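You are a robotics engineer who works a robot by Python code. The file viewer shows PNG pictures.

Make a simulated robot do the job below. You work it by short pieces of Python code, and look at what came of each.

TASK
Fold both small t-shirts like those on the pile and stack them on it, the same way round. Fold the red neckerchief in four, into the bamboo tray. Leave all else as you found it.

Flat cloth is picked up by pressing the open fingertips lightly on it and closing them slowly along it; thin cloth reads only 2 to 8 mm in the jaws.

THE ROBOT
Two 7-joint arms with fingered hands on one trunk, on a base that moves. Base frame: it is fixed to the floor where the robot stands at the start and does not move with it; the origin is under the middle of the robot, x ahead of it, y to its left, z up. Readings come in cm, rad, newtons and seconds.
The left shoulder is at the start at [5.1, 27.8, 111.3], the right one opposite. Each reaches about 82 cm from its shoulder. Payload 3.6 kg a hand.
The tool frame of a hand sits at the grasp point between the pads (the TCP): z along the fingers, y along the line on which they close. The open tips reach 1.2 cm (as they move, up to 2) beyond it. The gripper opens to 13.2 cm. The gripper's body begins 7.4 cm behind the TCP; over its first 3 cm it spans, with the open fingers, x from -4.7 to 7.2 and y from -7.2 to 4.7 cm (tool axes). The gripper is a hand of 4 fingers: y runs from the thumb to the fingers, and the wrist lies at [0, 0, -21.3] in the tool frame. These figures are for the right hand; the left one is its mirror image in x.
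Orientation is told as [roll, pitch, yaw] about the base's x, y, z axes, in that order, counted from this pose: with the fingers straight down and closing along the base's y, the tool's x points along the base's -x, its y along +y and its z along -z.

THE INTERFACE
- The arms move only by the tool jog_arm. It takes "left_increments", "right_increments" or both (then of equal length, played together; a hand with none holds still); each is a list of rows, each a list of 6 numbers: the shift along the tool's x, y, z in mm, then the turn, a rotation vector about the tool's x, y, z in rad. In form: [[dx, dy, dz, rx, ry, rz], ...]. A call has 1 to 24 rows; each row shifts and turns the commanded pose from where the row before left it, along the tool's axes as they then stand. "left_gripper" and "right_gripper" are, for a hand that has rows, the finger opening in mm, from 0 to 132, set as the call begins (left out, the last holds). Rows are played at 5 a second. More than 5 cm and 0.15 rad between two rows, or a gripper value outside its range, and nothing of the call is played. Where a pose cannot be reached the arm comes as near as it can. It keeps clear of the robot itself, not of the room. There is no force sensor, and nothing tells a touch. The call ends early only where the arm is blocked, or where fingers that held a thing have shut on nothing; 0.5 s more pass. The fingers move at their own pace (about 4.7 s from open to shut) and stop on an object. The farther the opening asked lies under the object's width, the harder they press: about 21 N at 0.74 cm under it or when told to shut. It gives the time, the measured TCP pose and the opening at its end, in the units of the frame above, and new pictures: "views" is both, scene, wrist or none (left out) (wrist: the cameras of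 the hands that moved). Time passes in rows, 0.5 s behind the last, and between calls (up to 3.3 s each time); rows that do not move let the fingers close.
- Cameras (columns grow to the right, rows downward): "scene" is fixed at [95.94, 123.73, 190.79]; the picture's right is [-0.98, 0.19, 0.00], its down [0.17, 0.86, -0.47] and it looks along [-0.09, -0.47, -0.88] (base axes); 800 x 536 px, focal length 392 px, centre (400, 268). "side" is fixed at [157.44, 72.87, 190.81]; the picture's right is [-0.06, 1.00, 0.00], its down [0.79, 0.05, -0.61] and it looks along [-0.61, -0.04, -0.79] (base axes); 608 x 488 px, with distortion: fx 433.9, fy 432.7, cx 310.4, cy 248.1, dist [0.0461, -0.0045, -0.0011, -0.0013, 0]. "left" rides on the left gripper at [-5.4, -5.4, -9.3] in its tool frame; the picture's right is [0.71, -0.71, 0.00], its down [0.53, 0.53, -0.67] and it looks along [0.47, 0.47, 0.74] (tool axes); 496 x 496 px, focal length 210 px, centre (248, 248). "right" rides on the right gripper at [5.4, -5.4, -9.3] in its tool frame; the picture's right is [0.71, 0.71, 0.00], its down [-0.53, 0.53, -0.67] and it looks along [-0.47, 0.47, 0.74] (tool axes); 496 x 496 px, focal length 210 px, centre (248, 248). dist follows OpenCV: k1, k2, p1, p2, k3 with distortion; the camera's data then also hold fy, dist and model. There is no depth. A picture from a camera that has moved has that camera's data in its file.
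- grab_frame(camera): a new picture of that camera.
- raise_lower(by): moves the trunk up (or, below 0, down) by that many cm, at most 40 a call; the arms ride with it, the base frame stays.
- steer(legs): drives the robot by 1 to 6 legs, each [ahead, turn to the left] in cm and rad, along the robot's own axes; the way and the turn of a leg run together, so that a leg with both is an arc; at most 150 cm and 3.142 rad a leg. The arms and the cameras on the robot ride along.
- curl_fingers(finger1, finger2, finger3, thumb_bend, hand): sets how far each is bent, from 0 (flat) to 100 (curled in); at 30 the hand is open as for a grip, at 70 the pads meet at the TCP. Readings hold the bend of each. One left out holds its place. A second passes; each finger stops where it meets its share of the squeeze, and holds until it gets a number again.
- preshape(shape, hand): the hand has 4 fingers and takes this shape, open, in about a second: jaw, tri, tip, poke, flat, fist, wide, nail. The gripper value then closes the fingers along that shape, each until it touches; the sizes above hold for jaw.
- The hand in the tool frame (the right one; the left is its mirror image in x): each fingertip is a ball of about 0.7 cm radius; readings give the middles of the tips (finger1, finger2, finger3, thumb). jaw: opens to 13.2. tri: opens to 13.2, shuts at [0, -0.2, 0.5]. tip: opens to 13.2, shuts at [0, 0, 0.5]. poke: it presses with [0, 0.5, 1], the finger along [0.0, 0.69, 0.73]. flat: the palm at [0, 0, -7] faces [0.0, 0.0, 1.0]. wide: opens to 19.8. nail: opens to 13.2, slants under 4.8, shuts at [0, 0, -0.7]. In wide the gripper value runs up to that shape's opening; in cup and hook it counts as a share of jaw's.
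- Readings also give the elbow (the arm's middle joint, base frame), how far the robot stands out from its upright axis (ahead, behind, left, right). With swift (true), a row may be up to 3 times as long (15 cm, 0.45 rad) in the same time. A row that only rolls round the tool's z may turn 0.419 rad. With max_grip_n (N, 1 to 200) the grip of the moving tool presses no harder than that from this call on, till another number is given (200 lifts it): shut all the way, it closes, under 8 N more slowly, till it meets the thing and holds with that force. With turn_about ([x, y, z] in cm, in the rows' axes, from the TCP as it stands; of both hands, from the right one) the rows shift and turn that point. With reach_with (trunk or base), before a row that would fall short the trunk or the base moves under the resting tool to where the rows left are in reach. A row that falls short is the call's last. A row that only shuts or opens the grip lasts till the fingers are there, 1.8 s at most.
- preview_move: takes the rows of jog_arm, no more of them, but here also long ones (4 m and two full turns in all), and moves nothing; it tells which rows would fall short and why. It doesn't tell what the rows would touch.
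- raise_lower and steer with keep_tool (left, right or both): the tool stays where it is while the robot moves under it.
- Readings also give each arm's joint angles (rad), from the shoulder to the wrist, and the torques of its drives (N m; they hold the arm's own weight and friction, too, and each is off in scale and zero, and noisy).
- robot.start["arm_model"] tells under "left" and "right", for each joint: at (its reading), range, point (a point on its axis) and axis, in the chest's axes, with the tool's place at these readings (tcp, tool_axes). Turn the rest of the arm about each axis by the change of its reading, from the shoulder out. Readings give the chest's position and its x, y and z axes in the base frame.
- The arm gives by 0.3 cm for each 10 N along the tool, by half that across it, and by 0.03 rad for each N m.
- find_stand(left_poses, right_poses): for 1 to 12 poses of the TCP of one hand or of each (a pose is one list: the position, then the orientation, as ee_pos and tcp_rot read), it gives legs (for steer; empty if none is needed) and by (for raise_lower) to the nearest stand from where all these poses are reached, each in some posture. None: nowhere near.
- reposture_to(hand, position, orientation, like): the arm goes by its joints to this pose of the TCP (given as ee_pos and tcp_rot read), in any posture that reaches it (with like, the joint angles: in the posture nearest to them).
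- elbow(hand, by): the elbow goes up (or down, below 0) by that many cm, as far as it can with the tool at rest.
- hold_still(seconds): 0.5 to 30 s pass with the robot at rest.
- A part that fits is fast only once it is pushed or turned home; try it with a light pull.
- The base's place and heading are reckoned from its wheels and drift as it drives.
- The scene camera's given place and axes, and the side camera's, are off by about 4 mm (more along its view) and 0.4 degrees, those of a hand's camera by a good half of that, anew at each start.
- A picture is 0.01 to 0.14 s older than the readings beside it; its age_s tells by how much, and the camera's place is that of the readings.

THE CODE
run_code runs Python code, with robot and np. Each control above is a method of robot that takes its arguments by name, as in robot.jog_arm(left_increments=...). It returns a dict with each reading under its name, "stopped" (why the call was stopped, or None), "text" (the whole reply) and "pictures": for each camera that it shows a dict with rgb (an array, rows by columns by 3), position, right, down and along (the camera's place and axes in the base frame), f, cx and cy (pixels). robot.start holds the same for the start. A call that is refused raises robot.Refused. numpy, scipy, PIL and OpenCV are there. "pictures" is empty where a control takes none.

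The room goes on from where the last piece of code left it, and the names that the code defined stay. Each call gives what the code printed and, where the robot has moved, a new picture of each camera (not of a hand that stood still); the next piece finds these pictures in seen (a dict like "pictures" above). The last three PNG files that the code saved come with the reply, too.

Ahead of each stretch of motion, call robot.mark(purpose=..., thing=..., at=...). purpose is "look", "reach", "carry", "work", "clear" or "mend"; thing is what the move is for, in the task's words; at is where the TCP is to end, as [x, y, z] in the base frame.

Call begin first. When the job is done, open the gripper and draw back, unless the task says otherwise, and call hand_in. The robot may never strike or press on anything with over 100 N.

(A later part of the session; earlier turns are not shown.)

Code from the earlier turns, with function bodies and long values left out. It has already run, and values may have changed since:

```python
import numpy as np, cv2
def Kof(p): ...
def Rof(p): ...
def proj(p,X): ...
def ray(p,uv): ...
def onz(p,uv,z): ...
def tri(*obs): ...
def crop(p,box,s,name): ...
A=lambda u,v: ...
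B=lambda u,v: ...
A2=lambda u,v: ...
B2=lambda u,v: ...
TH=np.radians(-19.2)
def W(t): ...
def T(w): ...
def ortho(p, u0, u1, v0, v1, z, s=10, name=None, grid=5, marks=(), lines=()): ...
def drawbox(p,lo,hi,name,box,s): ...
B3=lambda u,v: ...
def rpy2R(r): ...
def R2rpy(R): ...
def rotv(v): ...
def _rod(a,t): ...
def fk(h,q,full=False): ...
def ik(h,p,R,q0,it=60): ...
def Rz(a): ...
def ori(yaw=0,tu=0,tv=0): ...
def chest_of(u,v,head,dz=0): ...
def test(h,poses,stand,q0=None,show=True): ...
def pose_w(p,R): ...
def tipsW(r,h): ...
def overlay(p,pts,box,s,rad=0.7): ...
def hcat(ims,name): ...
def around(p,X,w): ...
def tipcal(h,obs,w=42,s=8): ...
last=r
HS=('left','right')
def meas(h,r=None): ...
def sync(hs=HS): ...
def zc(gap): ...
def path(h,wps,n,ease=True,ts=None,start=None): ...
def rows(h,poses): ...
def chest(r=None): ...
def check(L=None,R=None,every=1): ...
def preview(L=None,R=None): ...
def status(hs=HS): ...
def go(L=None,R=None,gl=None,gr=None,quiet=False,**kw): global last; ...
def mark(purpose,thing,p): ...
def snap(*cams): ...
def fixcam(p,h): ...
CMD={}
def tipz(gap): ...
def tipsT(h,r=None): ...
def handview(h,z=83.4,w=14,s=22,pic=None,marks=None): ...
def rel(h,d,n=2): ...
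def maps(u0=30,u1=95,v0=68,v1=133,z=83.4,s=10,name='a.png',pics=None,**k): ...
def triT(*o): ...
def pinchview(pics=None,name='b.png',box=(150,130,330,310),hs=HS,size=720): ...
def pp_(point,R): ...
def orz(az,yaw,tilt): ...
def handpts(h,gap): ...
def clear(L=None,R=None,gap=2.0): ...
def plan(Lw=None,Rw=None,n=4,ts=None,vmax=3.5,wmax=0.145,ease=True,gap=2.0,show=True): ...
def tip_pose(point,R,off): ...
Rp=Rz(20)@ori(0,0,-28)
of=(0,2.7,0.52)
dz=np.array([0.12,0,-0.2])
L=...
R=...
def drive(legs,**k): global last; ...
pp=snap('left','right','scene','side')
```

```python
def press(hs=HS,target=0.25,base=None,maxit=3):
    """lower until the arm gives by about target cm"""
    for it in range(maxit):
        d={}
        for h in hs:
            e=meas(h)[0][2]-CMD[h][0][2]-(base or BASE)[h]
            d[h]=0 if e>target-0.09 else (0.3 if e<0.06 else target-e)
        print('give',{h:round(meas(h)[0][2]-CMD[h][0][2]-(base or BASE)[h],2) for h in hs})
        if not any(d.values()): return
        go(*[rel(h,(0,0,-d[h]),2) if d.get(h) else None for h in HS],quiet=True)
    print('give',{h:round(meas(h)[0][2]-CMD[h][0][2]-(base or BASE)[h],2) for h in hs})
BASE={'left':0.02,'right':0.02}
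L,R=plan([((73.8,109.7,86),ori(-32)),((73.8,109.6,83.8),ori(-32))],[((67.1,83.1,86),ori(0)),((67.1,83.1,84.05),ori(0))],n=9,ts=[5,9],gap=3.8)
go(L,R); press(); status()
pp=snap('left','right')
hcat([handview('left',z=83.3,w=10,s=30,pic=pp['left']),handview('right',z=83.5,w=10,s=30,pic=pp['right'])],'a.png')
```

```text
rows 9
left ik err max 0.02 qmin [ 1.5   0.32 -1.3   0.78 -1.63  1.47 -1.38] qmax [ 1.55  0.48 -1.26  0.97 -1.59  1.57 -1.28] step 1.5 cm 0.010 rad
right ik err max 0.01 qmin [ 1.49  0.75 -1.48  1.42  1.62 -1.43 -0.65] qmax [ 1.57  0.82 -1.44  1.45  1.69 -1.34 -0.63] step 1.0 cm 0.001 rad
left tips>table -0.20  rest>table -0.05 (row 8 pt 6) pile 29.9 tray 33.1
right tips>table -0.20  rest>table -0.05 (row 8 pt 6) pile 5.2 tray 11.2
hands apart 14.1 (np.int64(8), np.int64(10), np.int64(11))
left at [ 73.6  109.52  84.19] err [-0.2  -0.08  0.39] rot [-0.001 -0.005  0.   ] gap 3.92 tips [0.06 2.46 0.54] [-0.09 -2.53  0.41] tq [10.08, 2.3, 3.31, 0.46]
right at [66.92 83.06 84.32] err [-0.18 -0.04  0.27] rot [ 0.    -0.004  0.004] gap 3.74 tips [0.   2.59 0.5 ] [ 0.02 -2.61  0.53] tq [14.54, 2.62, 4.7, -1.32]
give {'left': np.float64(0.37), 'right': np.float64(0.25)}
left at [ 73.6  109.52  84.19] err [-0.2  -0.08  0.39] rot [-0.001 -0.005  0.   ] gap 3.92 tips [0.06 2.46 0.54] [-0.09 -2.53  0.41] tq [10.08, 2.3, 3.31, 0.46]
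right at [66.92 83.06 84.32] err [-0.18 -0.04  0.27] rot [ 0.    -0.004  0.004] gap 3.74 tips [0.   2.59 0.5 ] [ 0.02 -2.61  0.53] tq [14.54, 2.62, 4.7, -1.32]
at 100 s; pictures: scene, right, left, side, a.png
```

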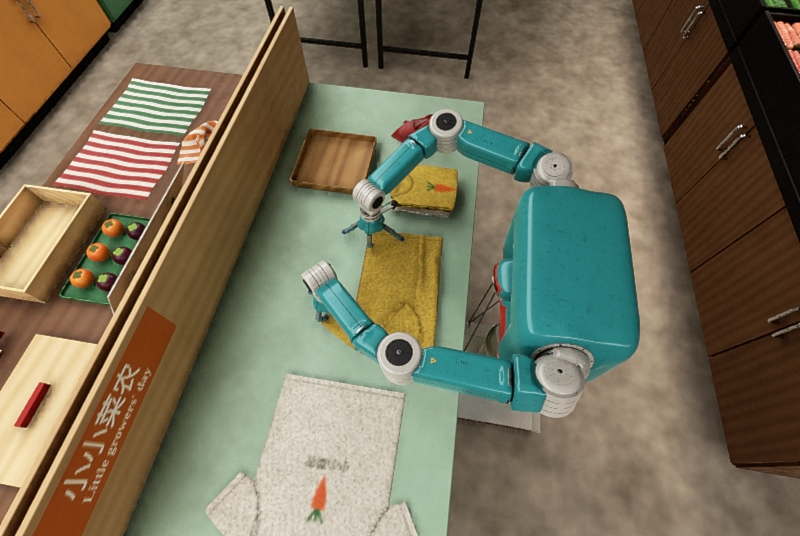

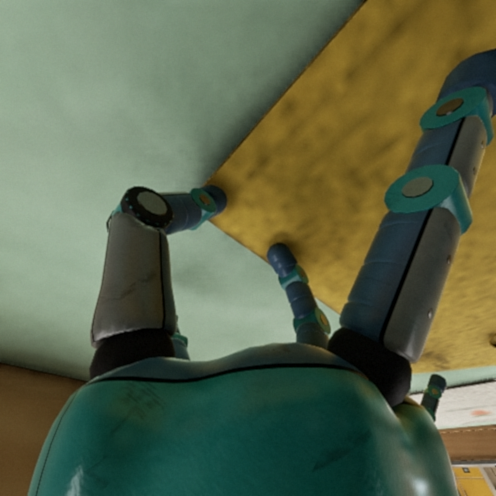

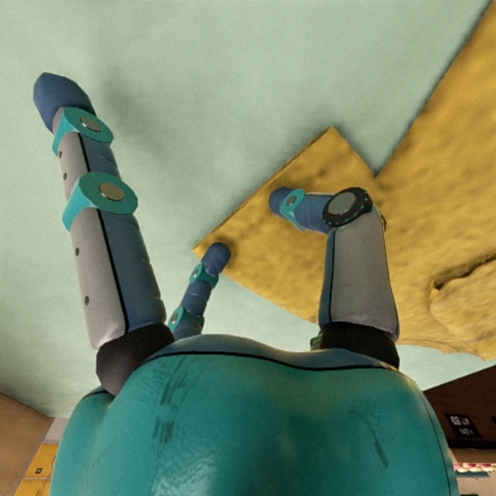

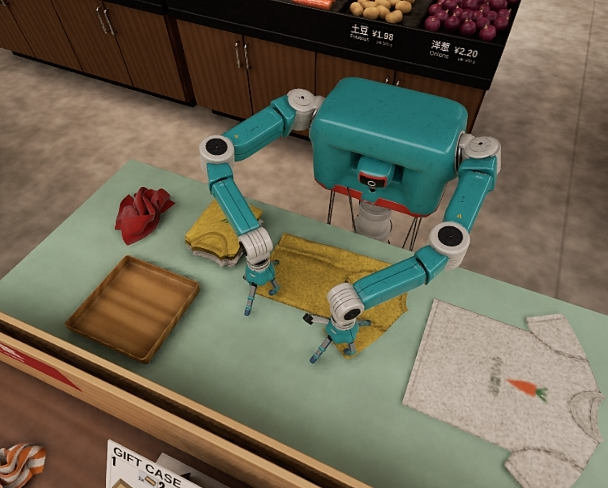

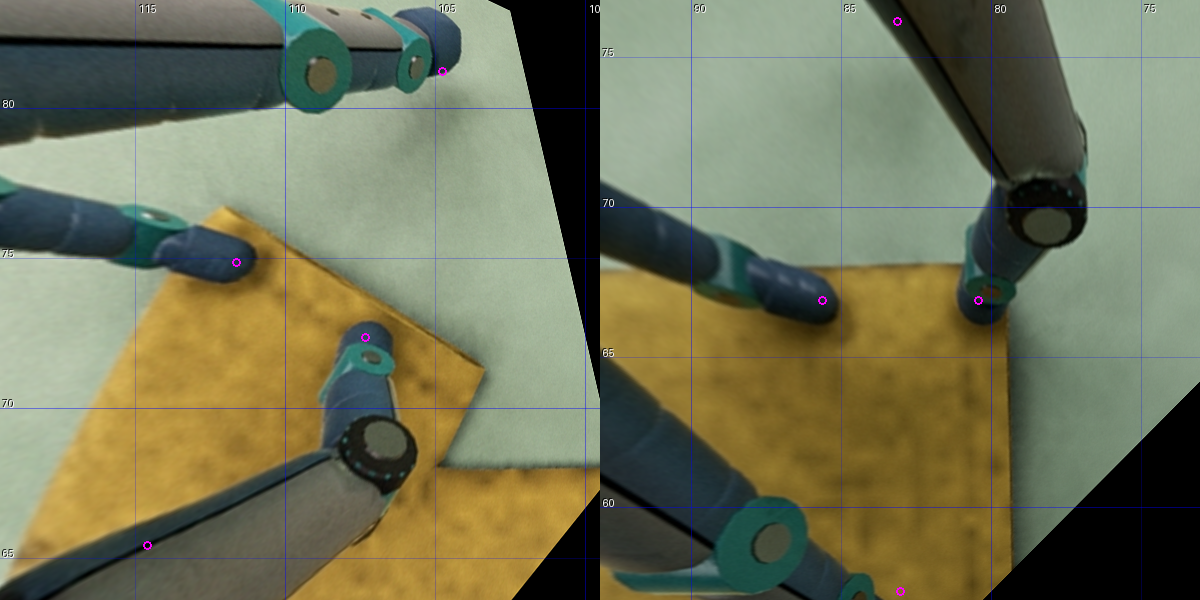

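```python
def held(h):
    f=np.array(last[h+'_fingertips']); return round(f[1,1]-f[3,1],2),round(f[1,2]-f[3,2],2)
def close(hs=HS,dz=None,n=8,**k):
    dz=dz or {}
    ps=[]
    for h in HS:
        if h in hs:
            a=rel(h,(0,0,-dz.get(h,0.03)),2); ps.append(a+[a[-1]]*(n-2))
        else: ps.append(None)
    go(*ps,gl=0 if 'left' in hs else None,gr=0 if 'right' in hs else None,**k)
    print('tips apart',{h:held(h) for h in hs})
close(dz={'right':0.17})
mark('work','yellow t-shirt',(48,109.6,86))
L,R=plan([((72.8,109.6,88),ori(-30))],[((66.3,83.1,87),ori(0))],n=5,show=False)
go(L,R); print({h:held(h) for h in HS})
pp=snap('left','right'); pinchview(pp,box=(150,110,350,310))
```

```text
left at [ 73.62 109.48  84.22] err [-0.18 -0.12  0.45] rot [-0.001 -0.005  0.   ] gap 0.07 tips [-0.08  0.7   0.46] [ 0.04 -0.55  0.54] tq [9.44, 3.29, 3.0, 0.57]
right at [66.96 83.15 84.37] err [-0.14  0.05  0.49] rot [ 0.002 -0.005  0.002] gap 0.0 tips [0.04 0.94 0.64] [ 0.04 -0.47  0.58] tq [12.88, 3.16, 4.01, -0.9]
tips apart {'left': (np.float64(1.25), np.float64(-0.08)), 'right': (np.float64(1.41), np.float64(0.06))}
left at [ 72.67 109.62  88.11] err [-0.13  0.02  0.11] rot [ 0.001 -0.003  0.   ] gap 0.07 tips [-0.08  0.7   0.46] [ 0.04 -0.55  0.54] tq [12.68, 2.86, 5.43, 0.32]
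right at [66.13 83.17 87.11] err [-0.17  0.07  0.11] rot [ 0.    -0.002  0.004] gap 0.0 tips [0.04 0.94 0.64] [ 0.04 -0.47  0.58] tq [15.06, 4.19, 5.43, -0.88]
{'left': (np.float64(1.25), np.float64(-0.08)), 'right': (np.float64(1.41), np.float64(0.06))}
at 106 s; pictures: scene, right, left, side, b.png
```

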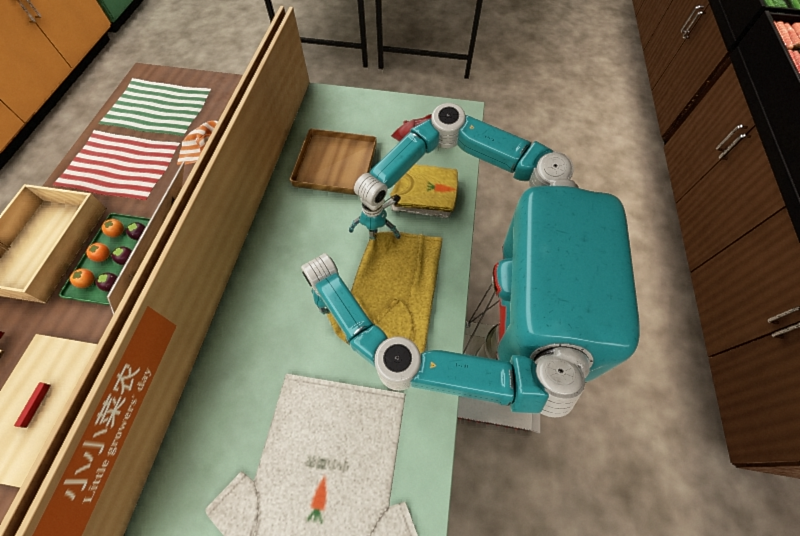

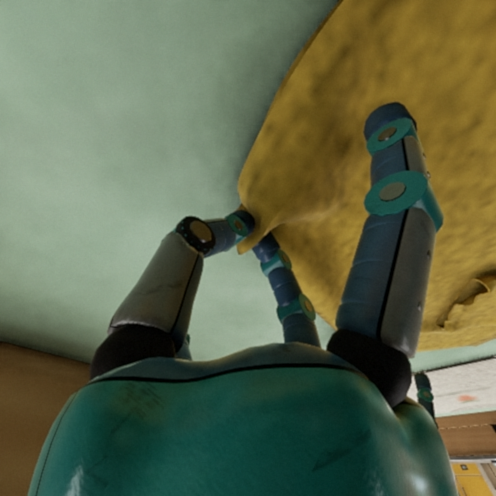

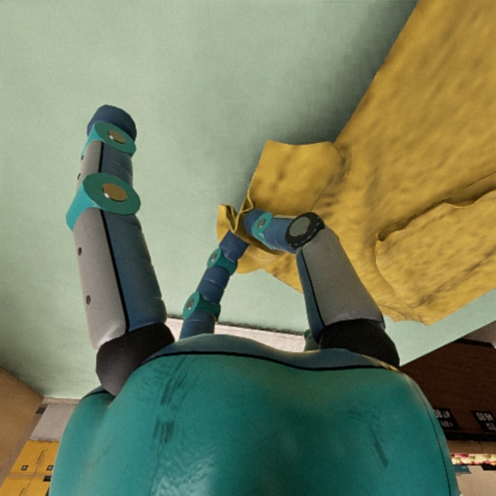

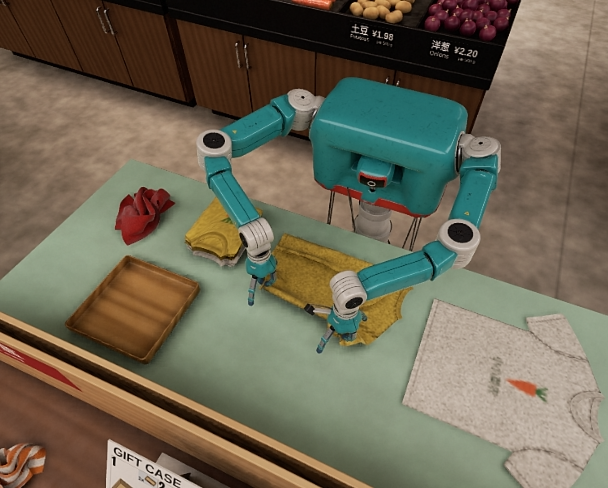

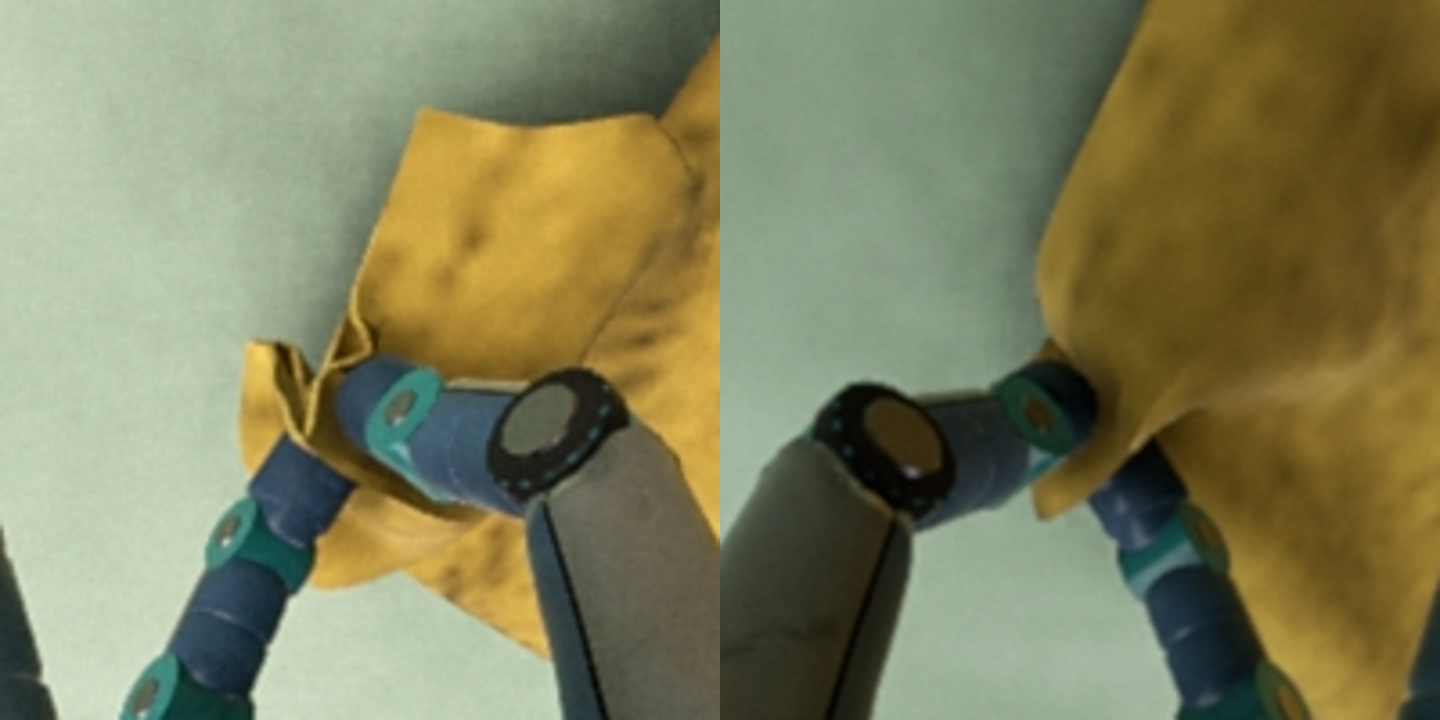

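```python
maps(u0=35,u1=85,v0=72,v1=128,s=12,z=83.5,name='b.png')
hcat([handview('left',z=83.5,w=24,s=13),handview('right',z=83.5,w=20,s=15)],'a.png')
```

```text
at 106 s; pictures: b.png, a.png
```

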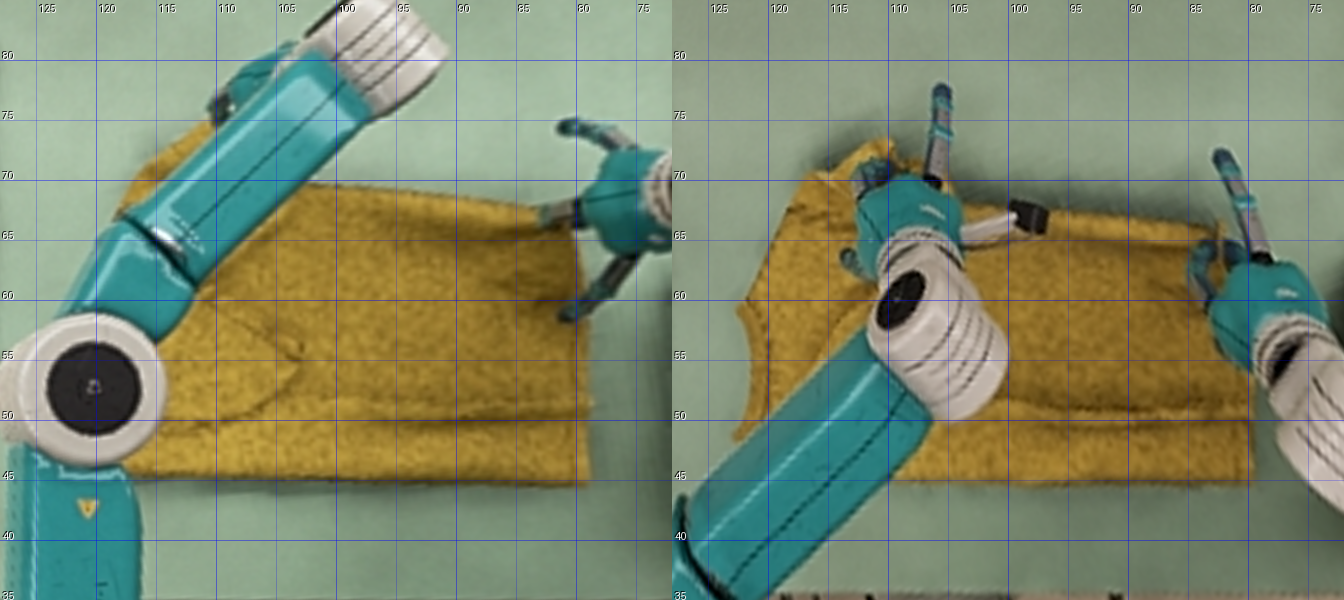

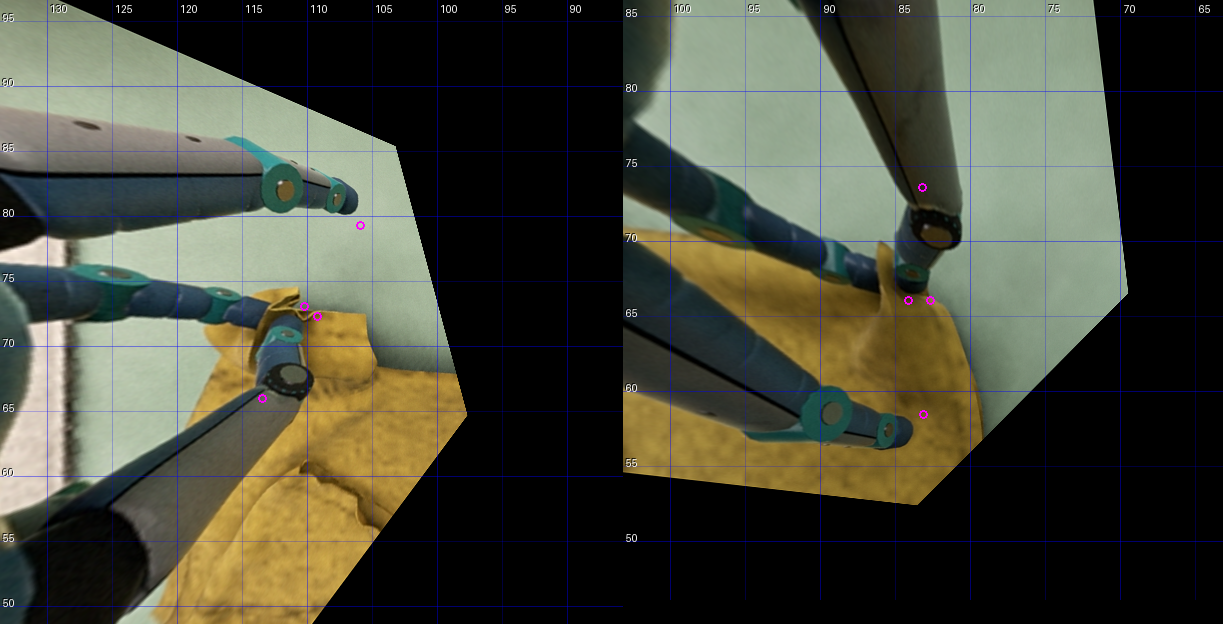

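```python
Lw=[((69.8,109.2,93),Rz(-20)@ori(0,6)),((62.5,108.9,95.8),ori(0,16)),((55,108.8,93),Rz(20)@ori(0,20)),((50.6,108.8,87.6),Rz(32)@ori(0,14))]
Rw=[((64.7,83.1,88.4),ori(0,6)),((61.6,83.1,89.4),ori(0,14)),((58.4,83.1,88.4),ori(0,18)),((56.7,83.1,86.9),ori(0,13))]
L,R=plan(Lw,Rw,n=20,ts=[1,2.2,3.4,4.5],gap=0)
go(L,R); print({h:held(h) for h in HS})
pp=snap('left','right','scene','side'); pinchview(pp,box=(130,90,370,330))
maps(pics=pp,u0=35,u1=85,v0=72,v1=128,s=12,z=83.7,name='a.png')
```

```text
rows 20
left ik err max 0.02 qmin [ 1.49  0.41 -1.34  0.94 -1.82  1.52 -1.23] qmax [ 1.61  0.69 -1.24  2.09 -1.6   1.7   0.8 ] step 2.0 cm 0.090 rad
right ik err max 0.02 qmin [ 1.51  0.8  -1.48  1.49  1.26 -1.39 -0.59] qmax [ 1.55  1.   -1.44  2.12  1.63 -1.3  -0.08] step 0.8 cm 0.032 rad
left tips>table 3.62  rest>table 1.90 (row 19 pt 6) pile 30.5 tray 34.5
right tips>table 2.66  rest>table 1.08 (row 19 pt 6) pile 6.0 tray 12.6
hands apart 12.6 (np.int64(17), np.int64(13), np.int64(13))
left at [ 50.49 108.75  87.53] err [-0.11 -0.05 -0.07] rot [-0.004 -0.001  0.001] gap 0.07 tips [-0.08  0.7   0.46] [ 0.04 -0.55  0.54] tq [9.02, 2.14, 6.26, 0.93]
right at [56.57 83.14 86.99] err [-0.13  0.04  0.09] rot [ 0.    -0.002  0.004] gap 0.0 tips [0.04 0.94 0.64] [ 0.04 -0.47  0.58] tq [12.53, 3.04, 5.59, -1.31]
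{'left': (np.float64(1.25), np.float64(-0.08)), 'right': (np.float64(1.41), np.float64(0.06))}
at 111 s; pictures: scene, right, left, side, b.png, a.png
```

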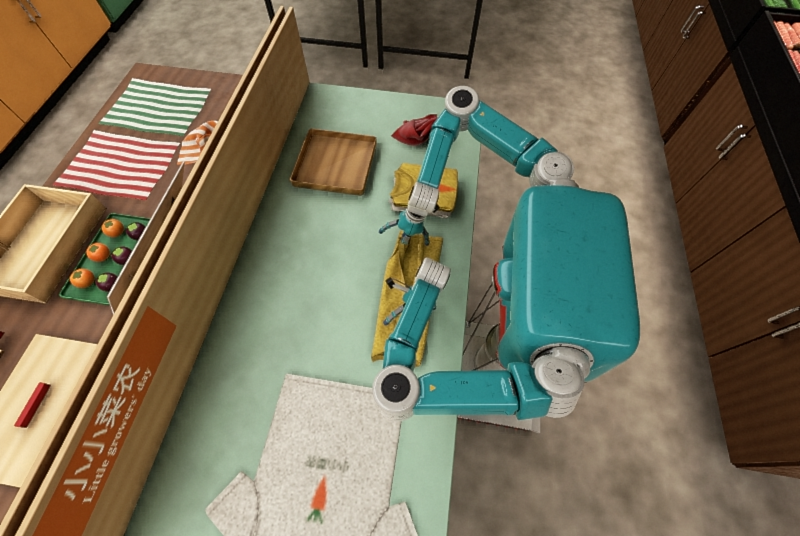

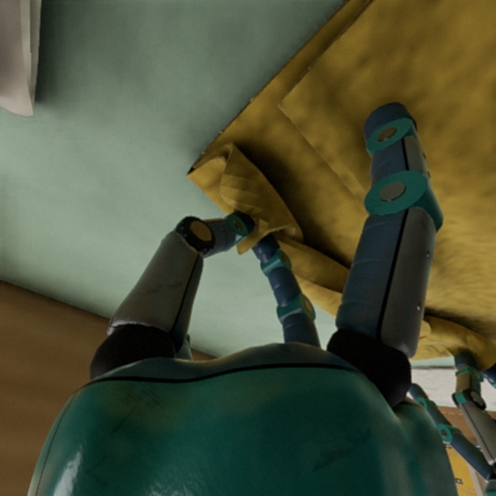

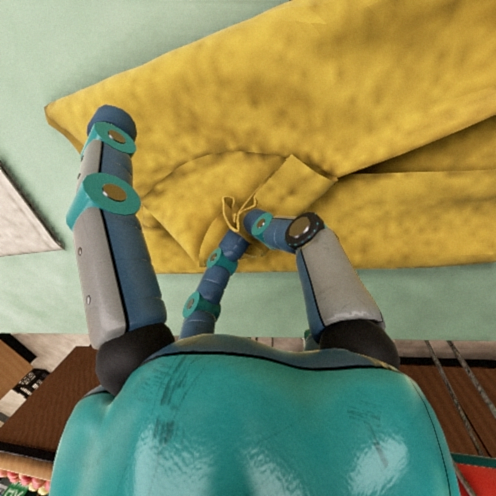

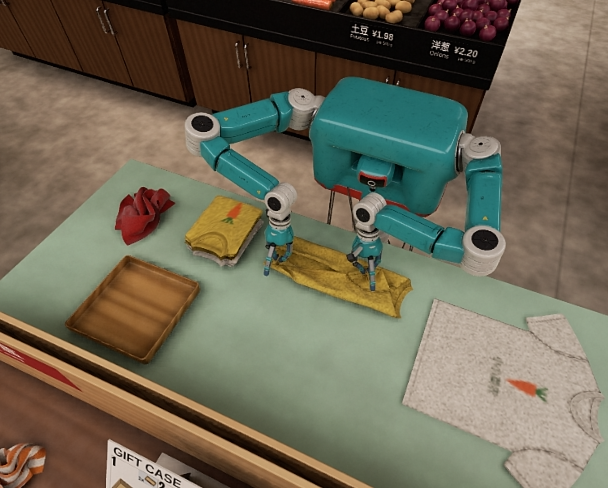

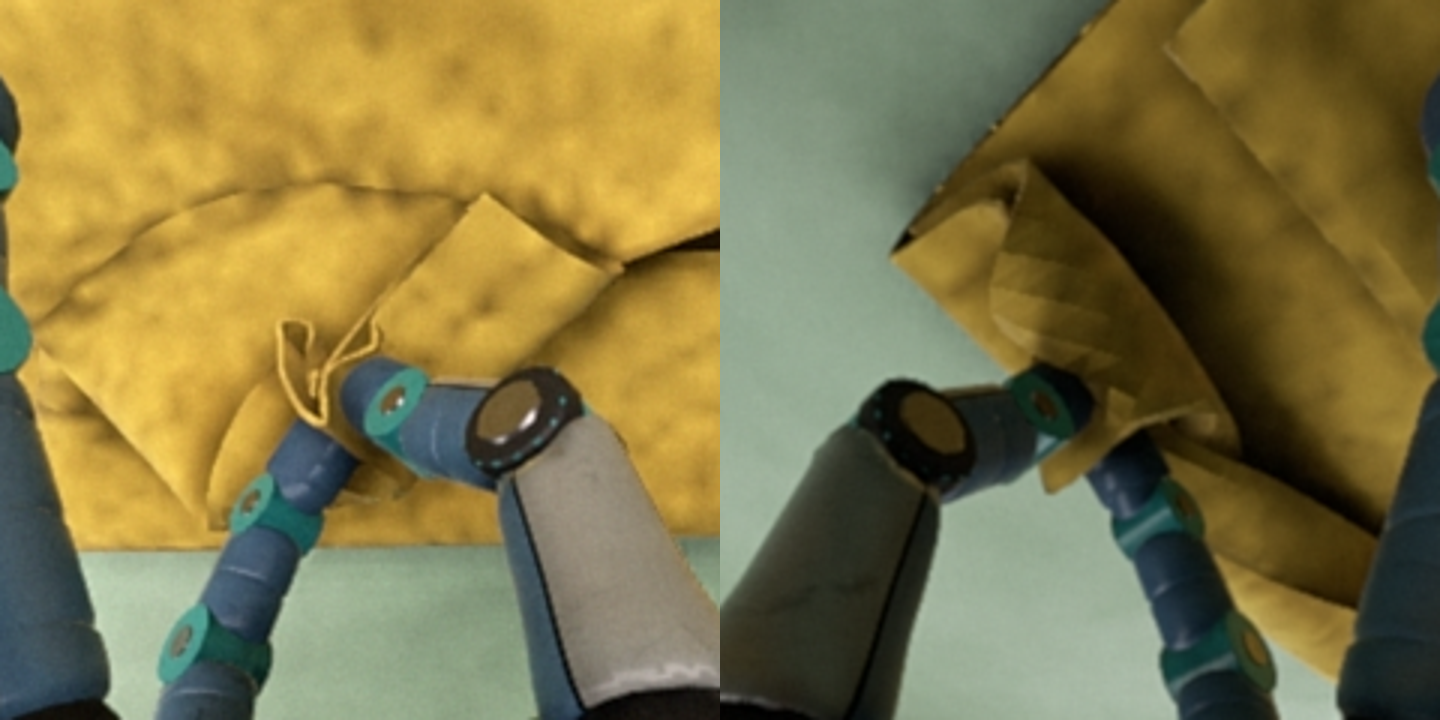

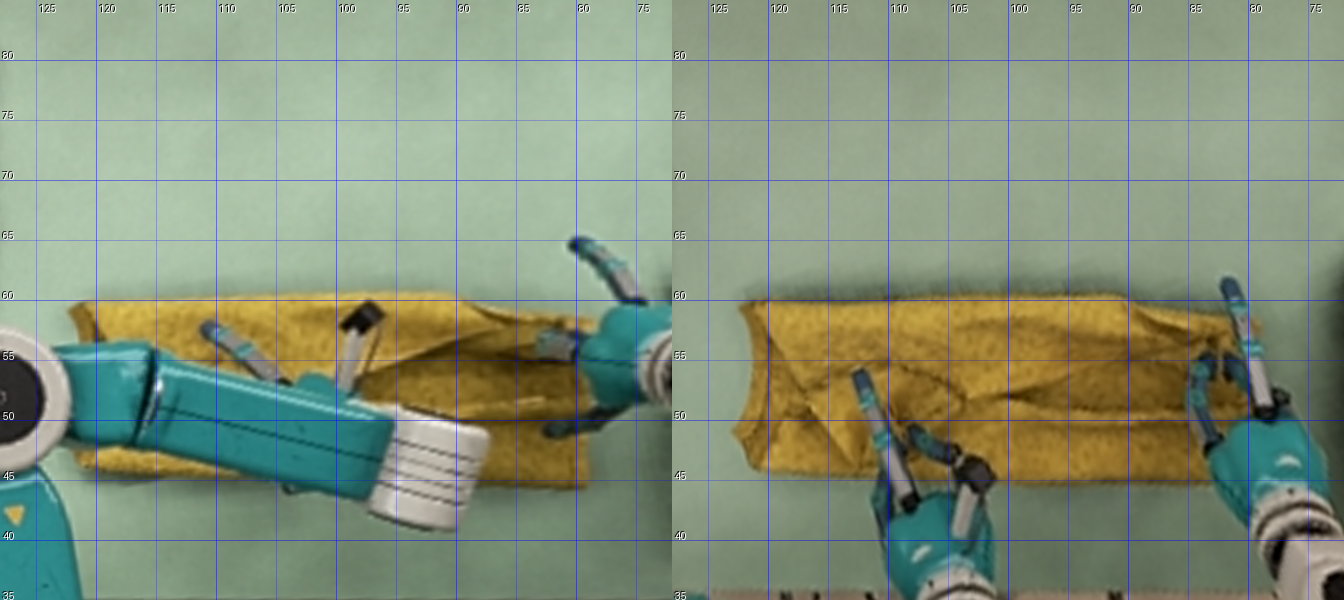

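```python
mark('mend','yellow t-shirt',(56,109,92.7))
Lw=[((57,108.8,94),Rz(15)@ori(0,25)),((65,109,95),ori(0,25)),((69.5,109.2,92.3),Rz(-10)@ori(0,20))]
Rw=[((60,83.1,88.6),ori(0,16)),((63.8,83.1,88.6),ori(0,14)),((66.2,83.1,87.3),ori(0,10))]
L,R=plan(Lw,Rw,n=12,ts=[1,2,3],gap=0)
go(L,R,quiet=True)
pp=snap('scene','side'); maps(pics=pp,u0=35,u1=85,v0=72,v1=128,s=12,z=83.7,name='c.png')
Lw=[((65.5,109.1,95),ori(0,32)),((60,109,95),Rz(8)@ori(0,44)),((55.4,108.9,92.4),Rz(14)@ori(0,50))]
Rw=[((64.3,83.1,88),ori(0,16)),((62,83.1,87.9),ori(0,20)),((60,83.1,87.0),ori(0,17))]
L,R=plan(Lw,Rw,n=12,ts=[1,2,3],gap=0)
go(L,R); print({h:held(h) for h in HS})
pp=snap('left','right','scene','side'); pinchview(pp,box=(130,90,370,330))
maps(pics=pp,u0=35,u1=85,v0=72,v1=128,s=12,z=83.7,name='a.png')
```

```text
rows 12
left ik err max 0.00 qmin [ 1.51  0.58 -1.33  1.57 -1.91  1.36 -0.47] qmax [ 1.62  0.7  -1.31  2.08 -1.83  1.71  0.75] step 2.7 cm 0.099 rad
right ik err max 0.02 qmin [ 1.52  0.86 -1.5   1.66  1.32 -1.29 -0.45] qmax [ 1.55  0.99 -1.48  2.1   1.48 -1.27 -0.11] step 1.3 cm 0.020 rad
left tips>table 5.00  rest>table 3.06 (row 0 pt 6) pile 30.9 tray 37.5
right tips>table 3.06  rest>table 1.41 (row 0 pt 6) pile 6.1 tray 12.8
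hands apart 12.7 (np.int64(0), np.int64(13), np.int64(13))
rows 12
left ik err max 0.00 qmin [ 1.56  0.48 -1.51  1.63 -2.34  1.37 -0.4 ] qmax [ 1.63  0.71 -1.31  2.22 -1.87  1.97  0.7 ] step 1.8 cm 0.078 rad
right ik err max 0.01 qmin [ 1.51  0.87 -1.49  1.69  1.23 -1.28 -0.43] qmax [ 1.53  0.97 -1.46  2.04  1.45 -1.26 -0.14] step 0.7 cm 0.029 rad
left tips>table 8.60  rest>table 2.12 (row 11 pt 4) pile 31.3 tray 37.8
right tips>table 2.77  rest>table 0.66 (row 11 pt 6) pile 5.8 tray 12.9
hands apart 12.6 (np.int64(10), np.int64(10), np.int64(13))
left at [ 55.28 108.84  92.38] err [-0.12 -0.06 -0.02] rot [ 0.    -0.    -0.002] gap 0.07 tips [-0.08  0.7   0.46] [ 0.04 -0.55  0.54] tq [9.07, 3.07, 5.42, 0.4]
right at [59.88 83.01 87.03] err [-0.12 -0.09  0.03] rot [-0.004  0.002  0.   ] gap 0.0 tips [0.04 0.94 0.64] [ 0.04 -0.47  0.58] tq [12.68, 2.71, 5.88, -1.08]
{'left': (np.float64(1.25), np.float64(-0.08)), 'right': (np.float64(1.41), np.float64(0.06))}
at 119 s; pictures: scene, right, left, side, c.png, b.png, a.png
```

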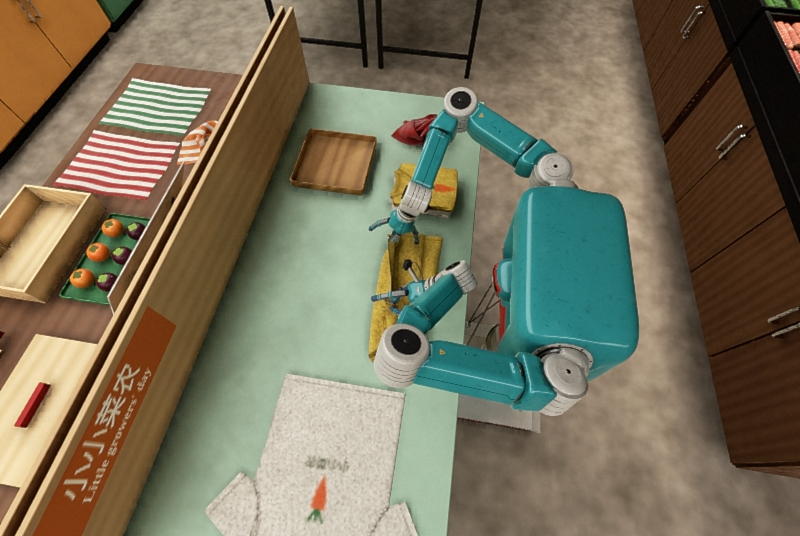

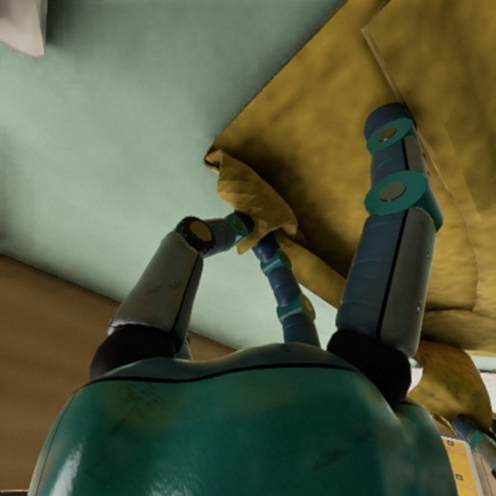

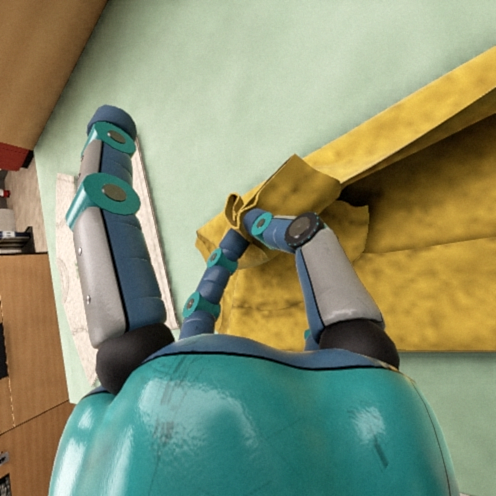

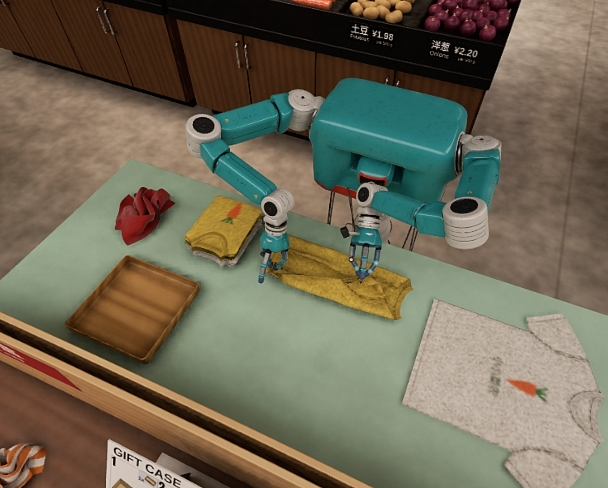

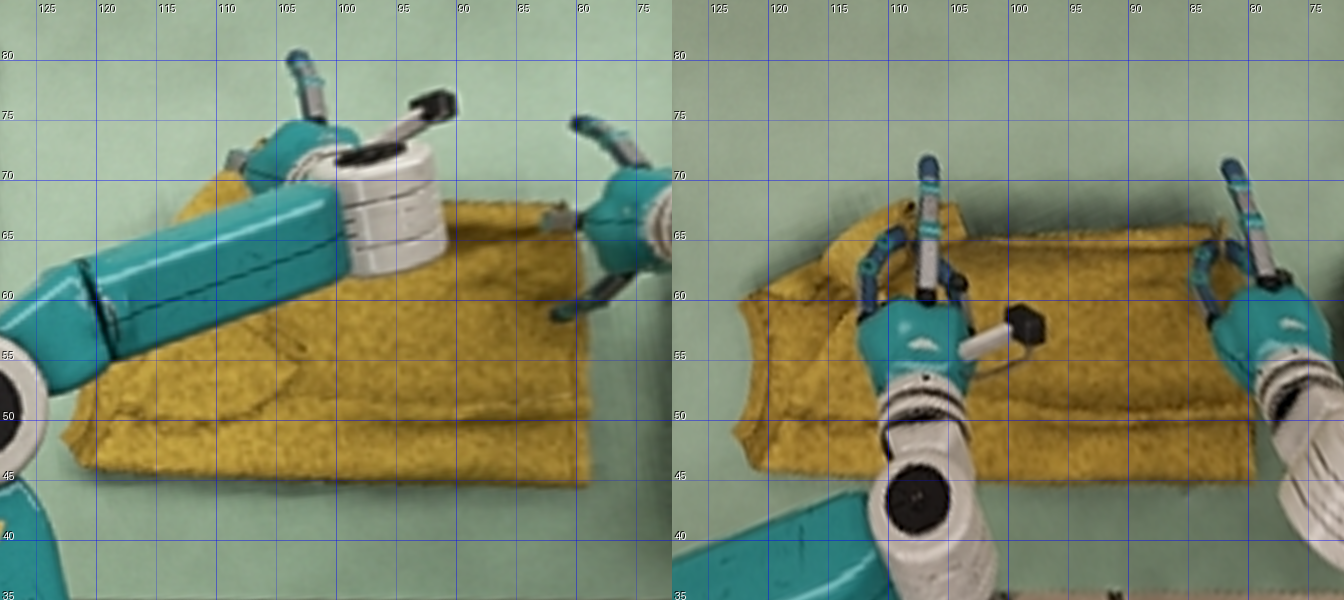

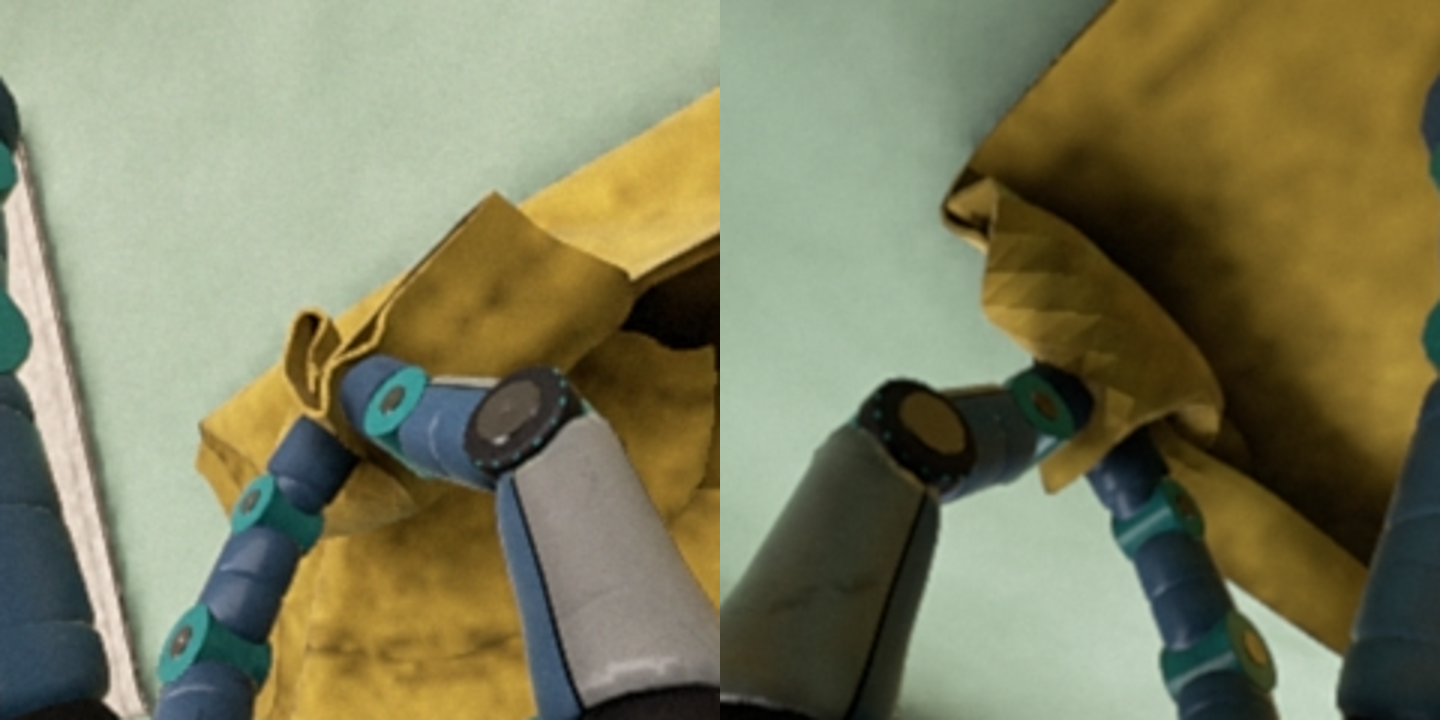

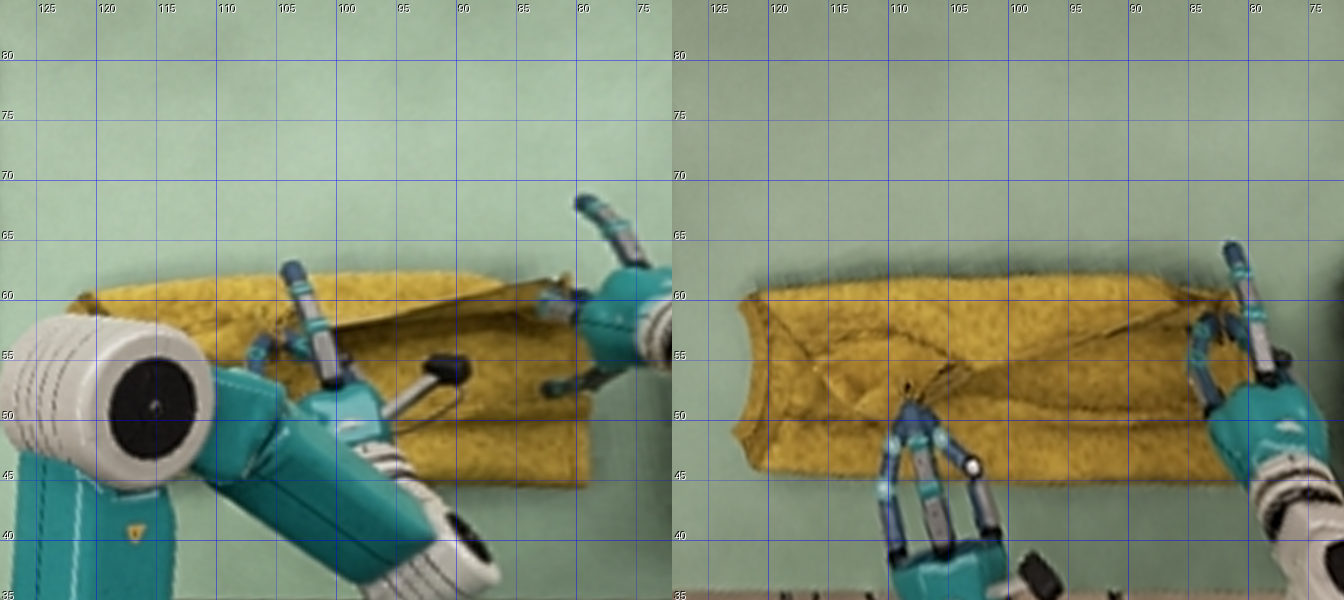

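```python
mark('clear','yellow t-shirt',(53,110,92.5))
go(path('left',[((55.2,110.2,91.7),Rz(14)@ori(0,52))],3),path('right',[((59.6,83.0,86.7),ori(0,15))],3),quiet=True)
L,R=plan([((53.5,110.2,92.5),Rz(10)@ori(0,48))],[((59.3,83.0,87.0),ori(0,12))],n=7,show=False)
go(L,R,gl=40,gr=40)
pp=snap('left','right','scene','side'); pinchview(pp,box=(130,90,370,330))
maps(pics=pp,u0=35,u1=85,v0=72,v1=128,s=12,z=83.7,name='a.png')
```

```text
left at [ 53.32 110.19  92.48] err [-0.18 -0.01 -0.02] rot [ 0.004 -0.005  0.002] gap 3.92 tips [-0.01  2.72  0.46] [-0.03 -2.71  0.63] tq [8.47, 2.67, 5.14, 0.08]
right at [59.21 82.93 87.08] err [-0.09 -0.07  0.08] rot [ 0.    -0.004  0.004] gap 4.21 tips [0.04 2.68 0.49] [ 0.   -2.71  0.48] tq [13.41, 2.98, 5.47, -0.79]
at 122 s; pictures: scene, right, left, side, b.png, a.png
```

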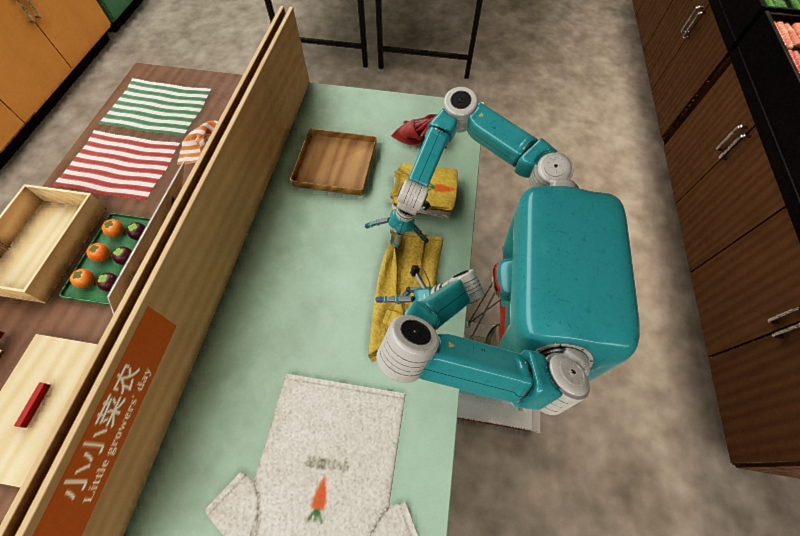

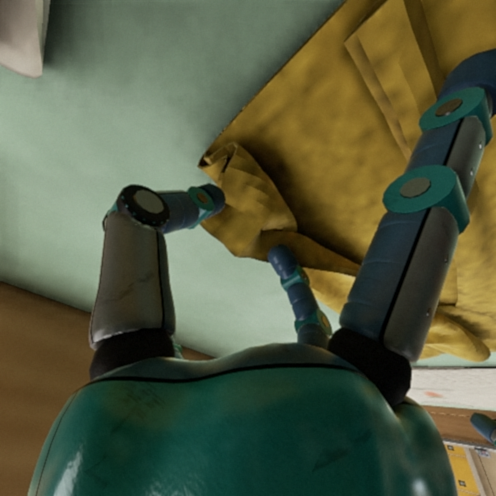

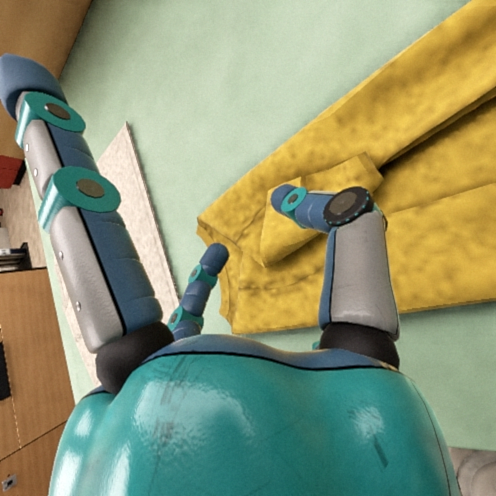

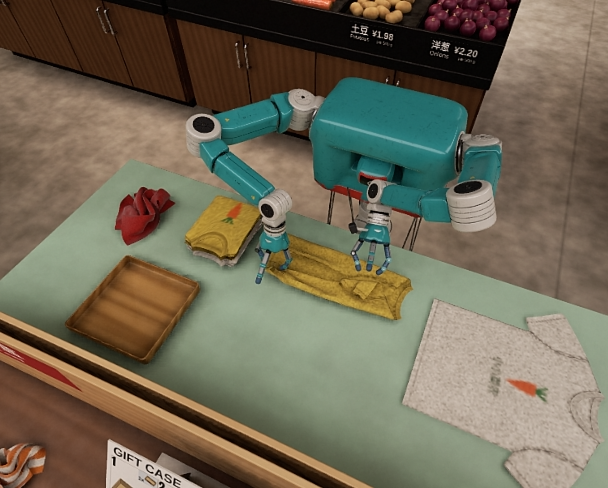

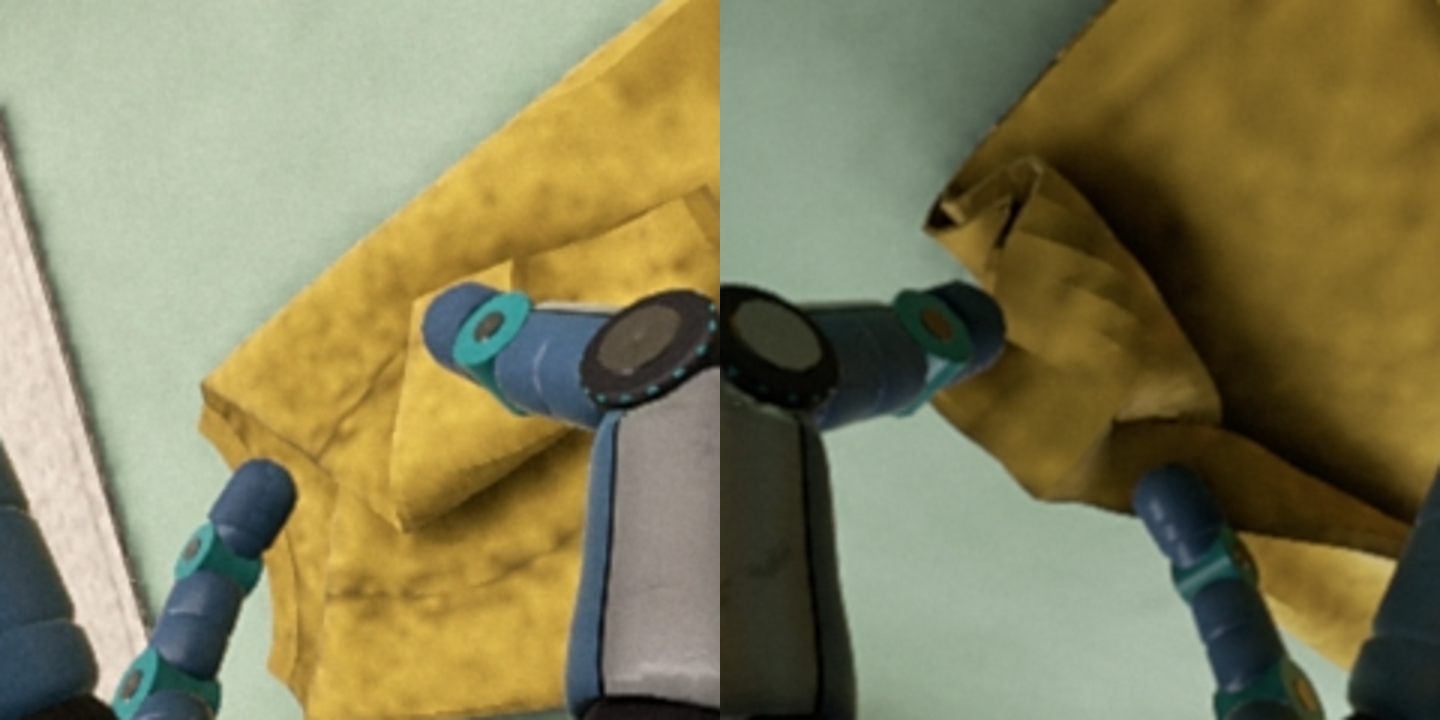

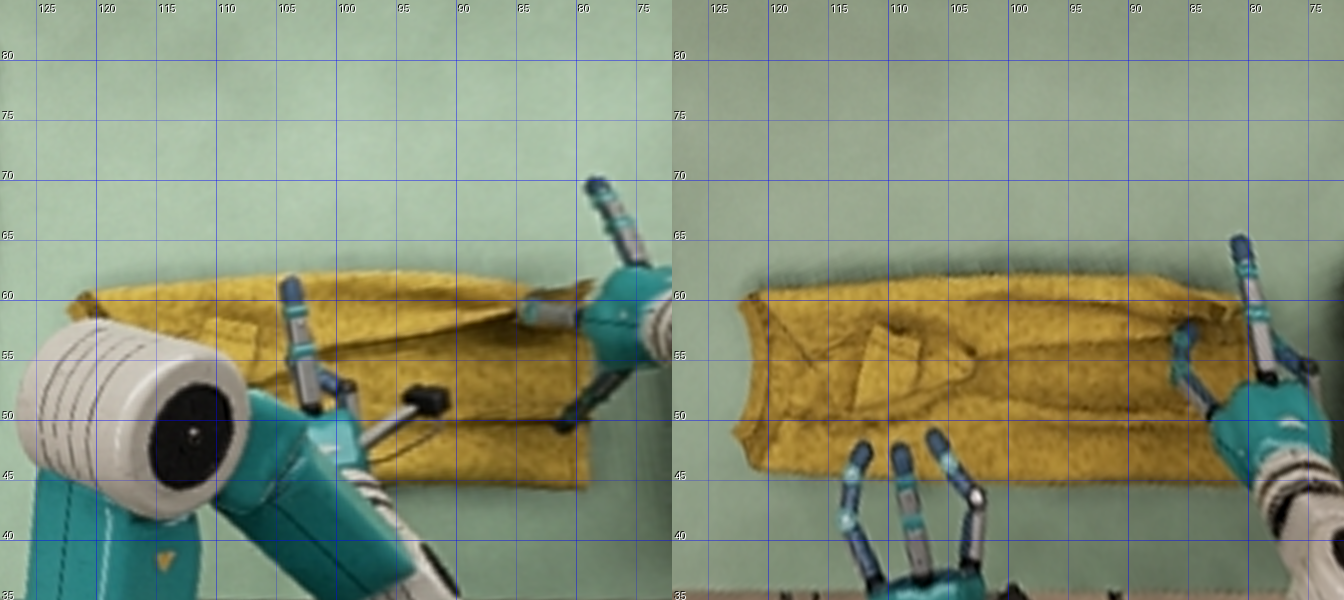

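```python
mark('work','yellow t-shirt',(47.5,108.3,85.6))
L,_=plan([((58.5,109,90),ori(0,15)),((60.8,108.3,86.6),ori(0,0))],None,n=8,gap=3.2)
go(L,None,gl=32,quiet=True)
pp=snap('left'); a=handview('left',z=84.6,w=16,s=20,pic=pp['left'])
L,_=plan([((59.6,108.3,85.5),ori(0)),((56,108.3,85.45),ori(0)),((50.5,108.3,85.4),ori(0))],None,n=11,ts=[1,2.2,4],gap=3.2)
go(L,None)
pp=snap('left','scene','side'); hcat([a,handview('left',z=84.6,w=16,s=20,pic=pp['left'])],'b.png')
maps(pics=pp,u0=35,u1=75,v0=72,v1=128,s=12,z=84,name='a.png')
```

```text
rows 8
left ik err max 0.01 qmin [ 1.72  0.57 -1.76  1.59 -2.14  1.19 -0.28] qmax [ 1.93  0.71 -1.64  2.32 -1.39  1.57  0.83] step 1.6 cm 0.139 rad
left tips>table 2.60  rest>table 2.75 (row 7 pt 6) pile 29.4 tray 34.9
rows 11
left ik err max 0.01 qmin [ 1.68  0.61 -1.65  1.6  -1.53  1.19 -0.27] qmax [ 1.72  0.66 -1.62  1.99 -1.42  1.25  0.09] step 1.5 cm 0.000 rad
left tips>table 1.40  rest>table 1.55 (row 10 pt 6) pile 29.0 tray 34.8
left at [ 50.32 108.22  85.37] err [-0.18 -0.08 -0.03] rot [ 0.004 -0.002  0.004] gap 3.17 tips [-0.07  2.27  0.56] [-0.04 -2.33  0.53] tq [9.55, 3.03, 6.07, 0.02]
at 128 s; pictures: scene, left, side, b.png, a.png
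```

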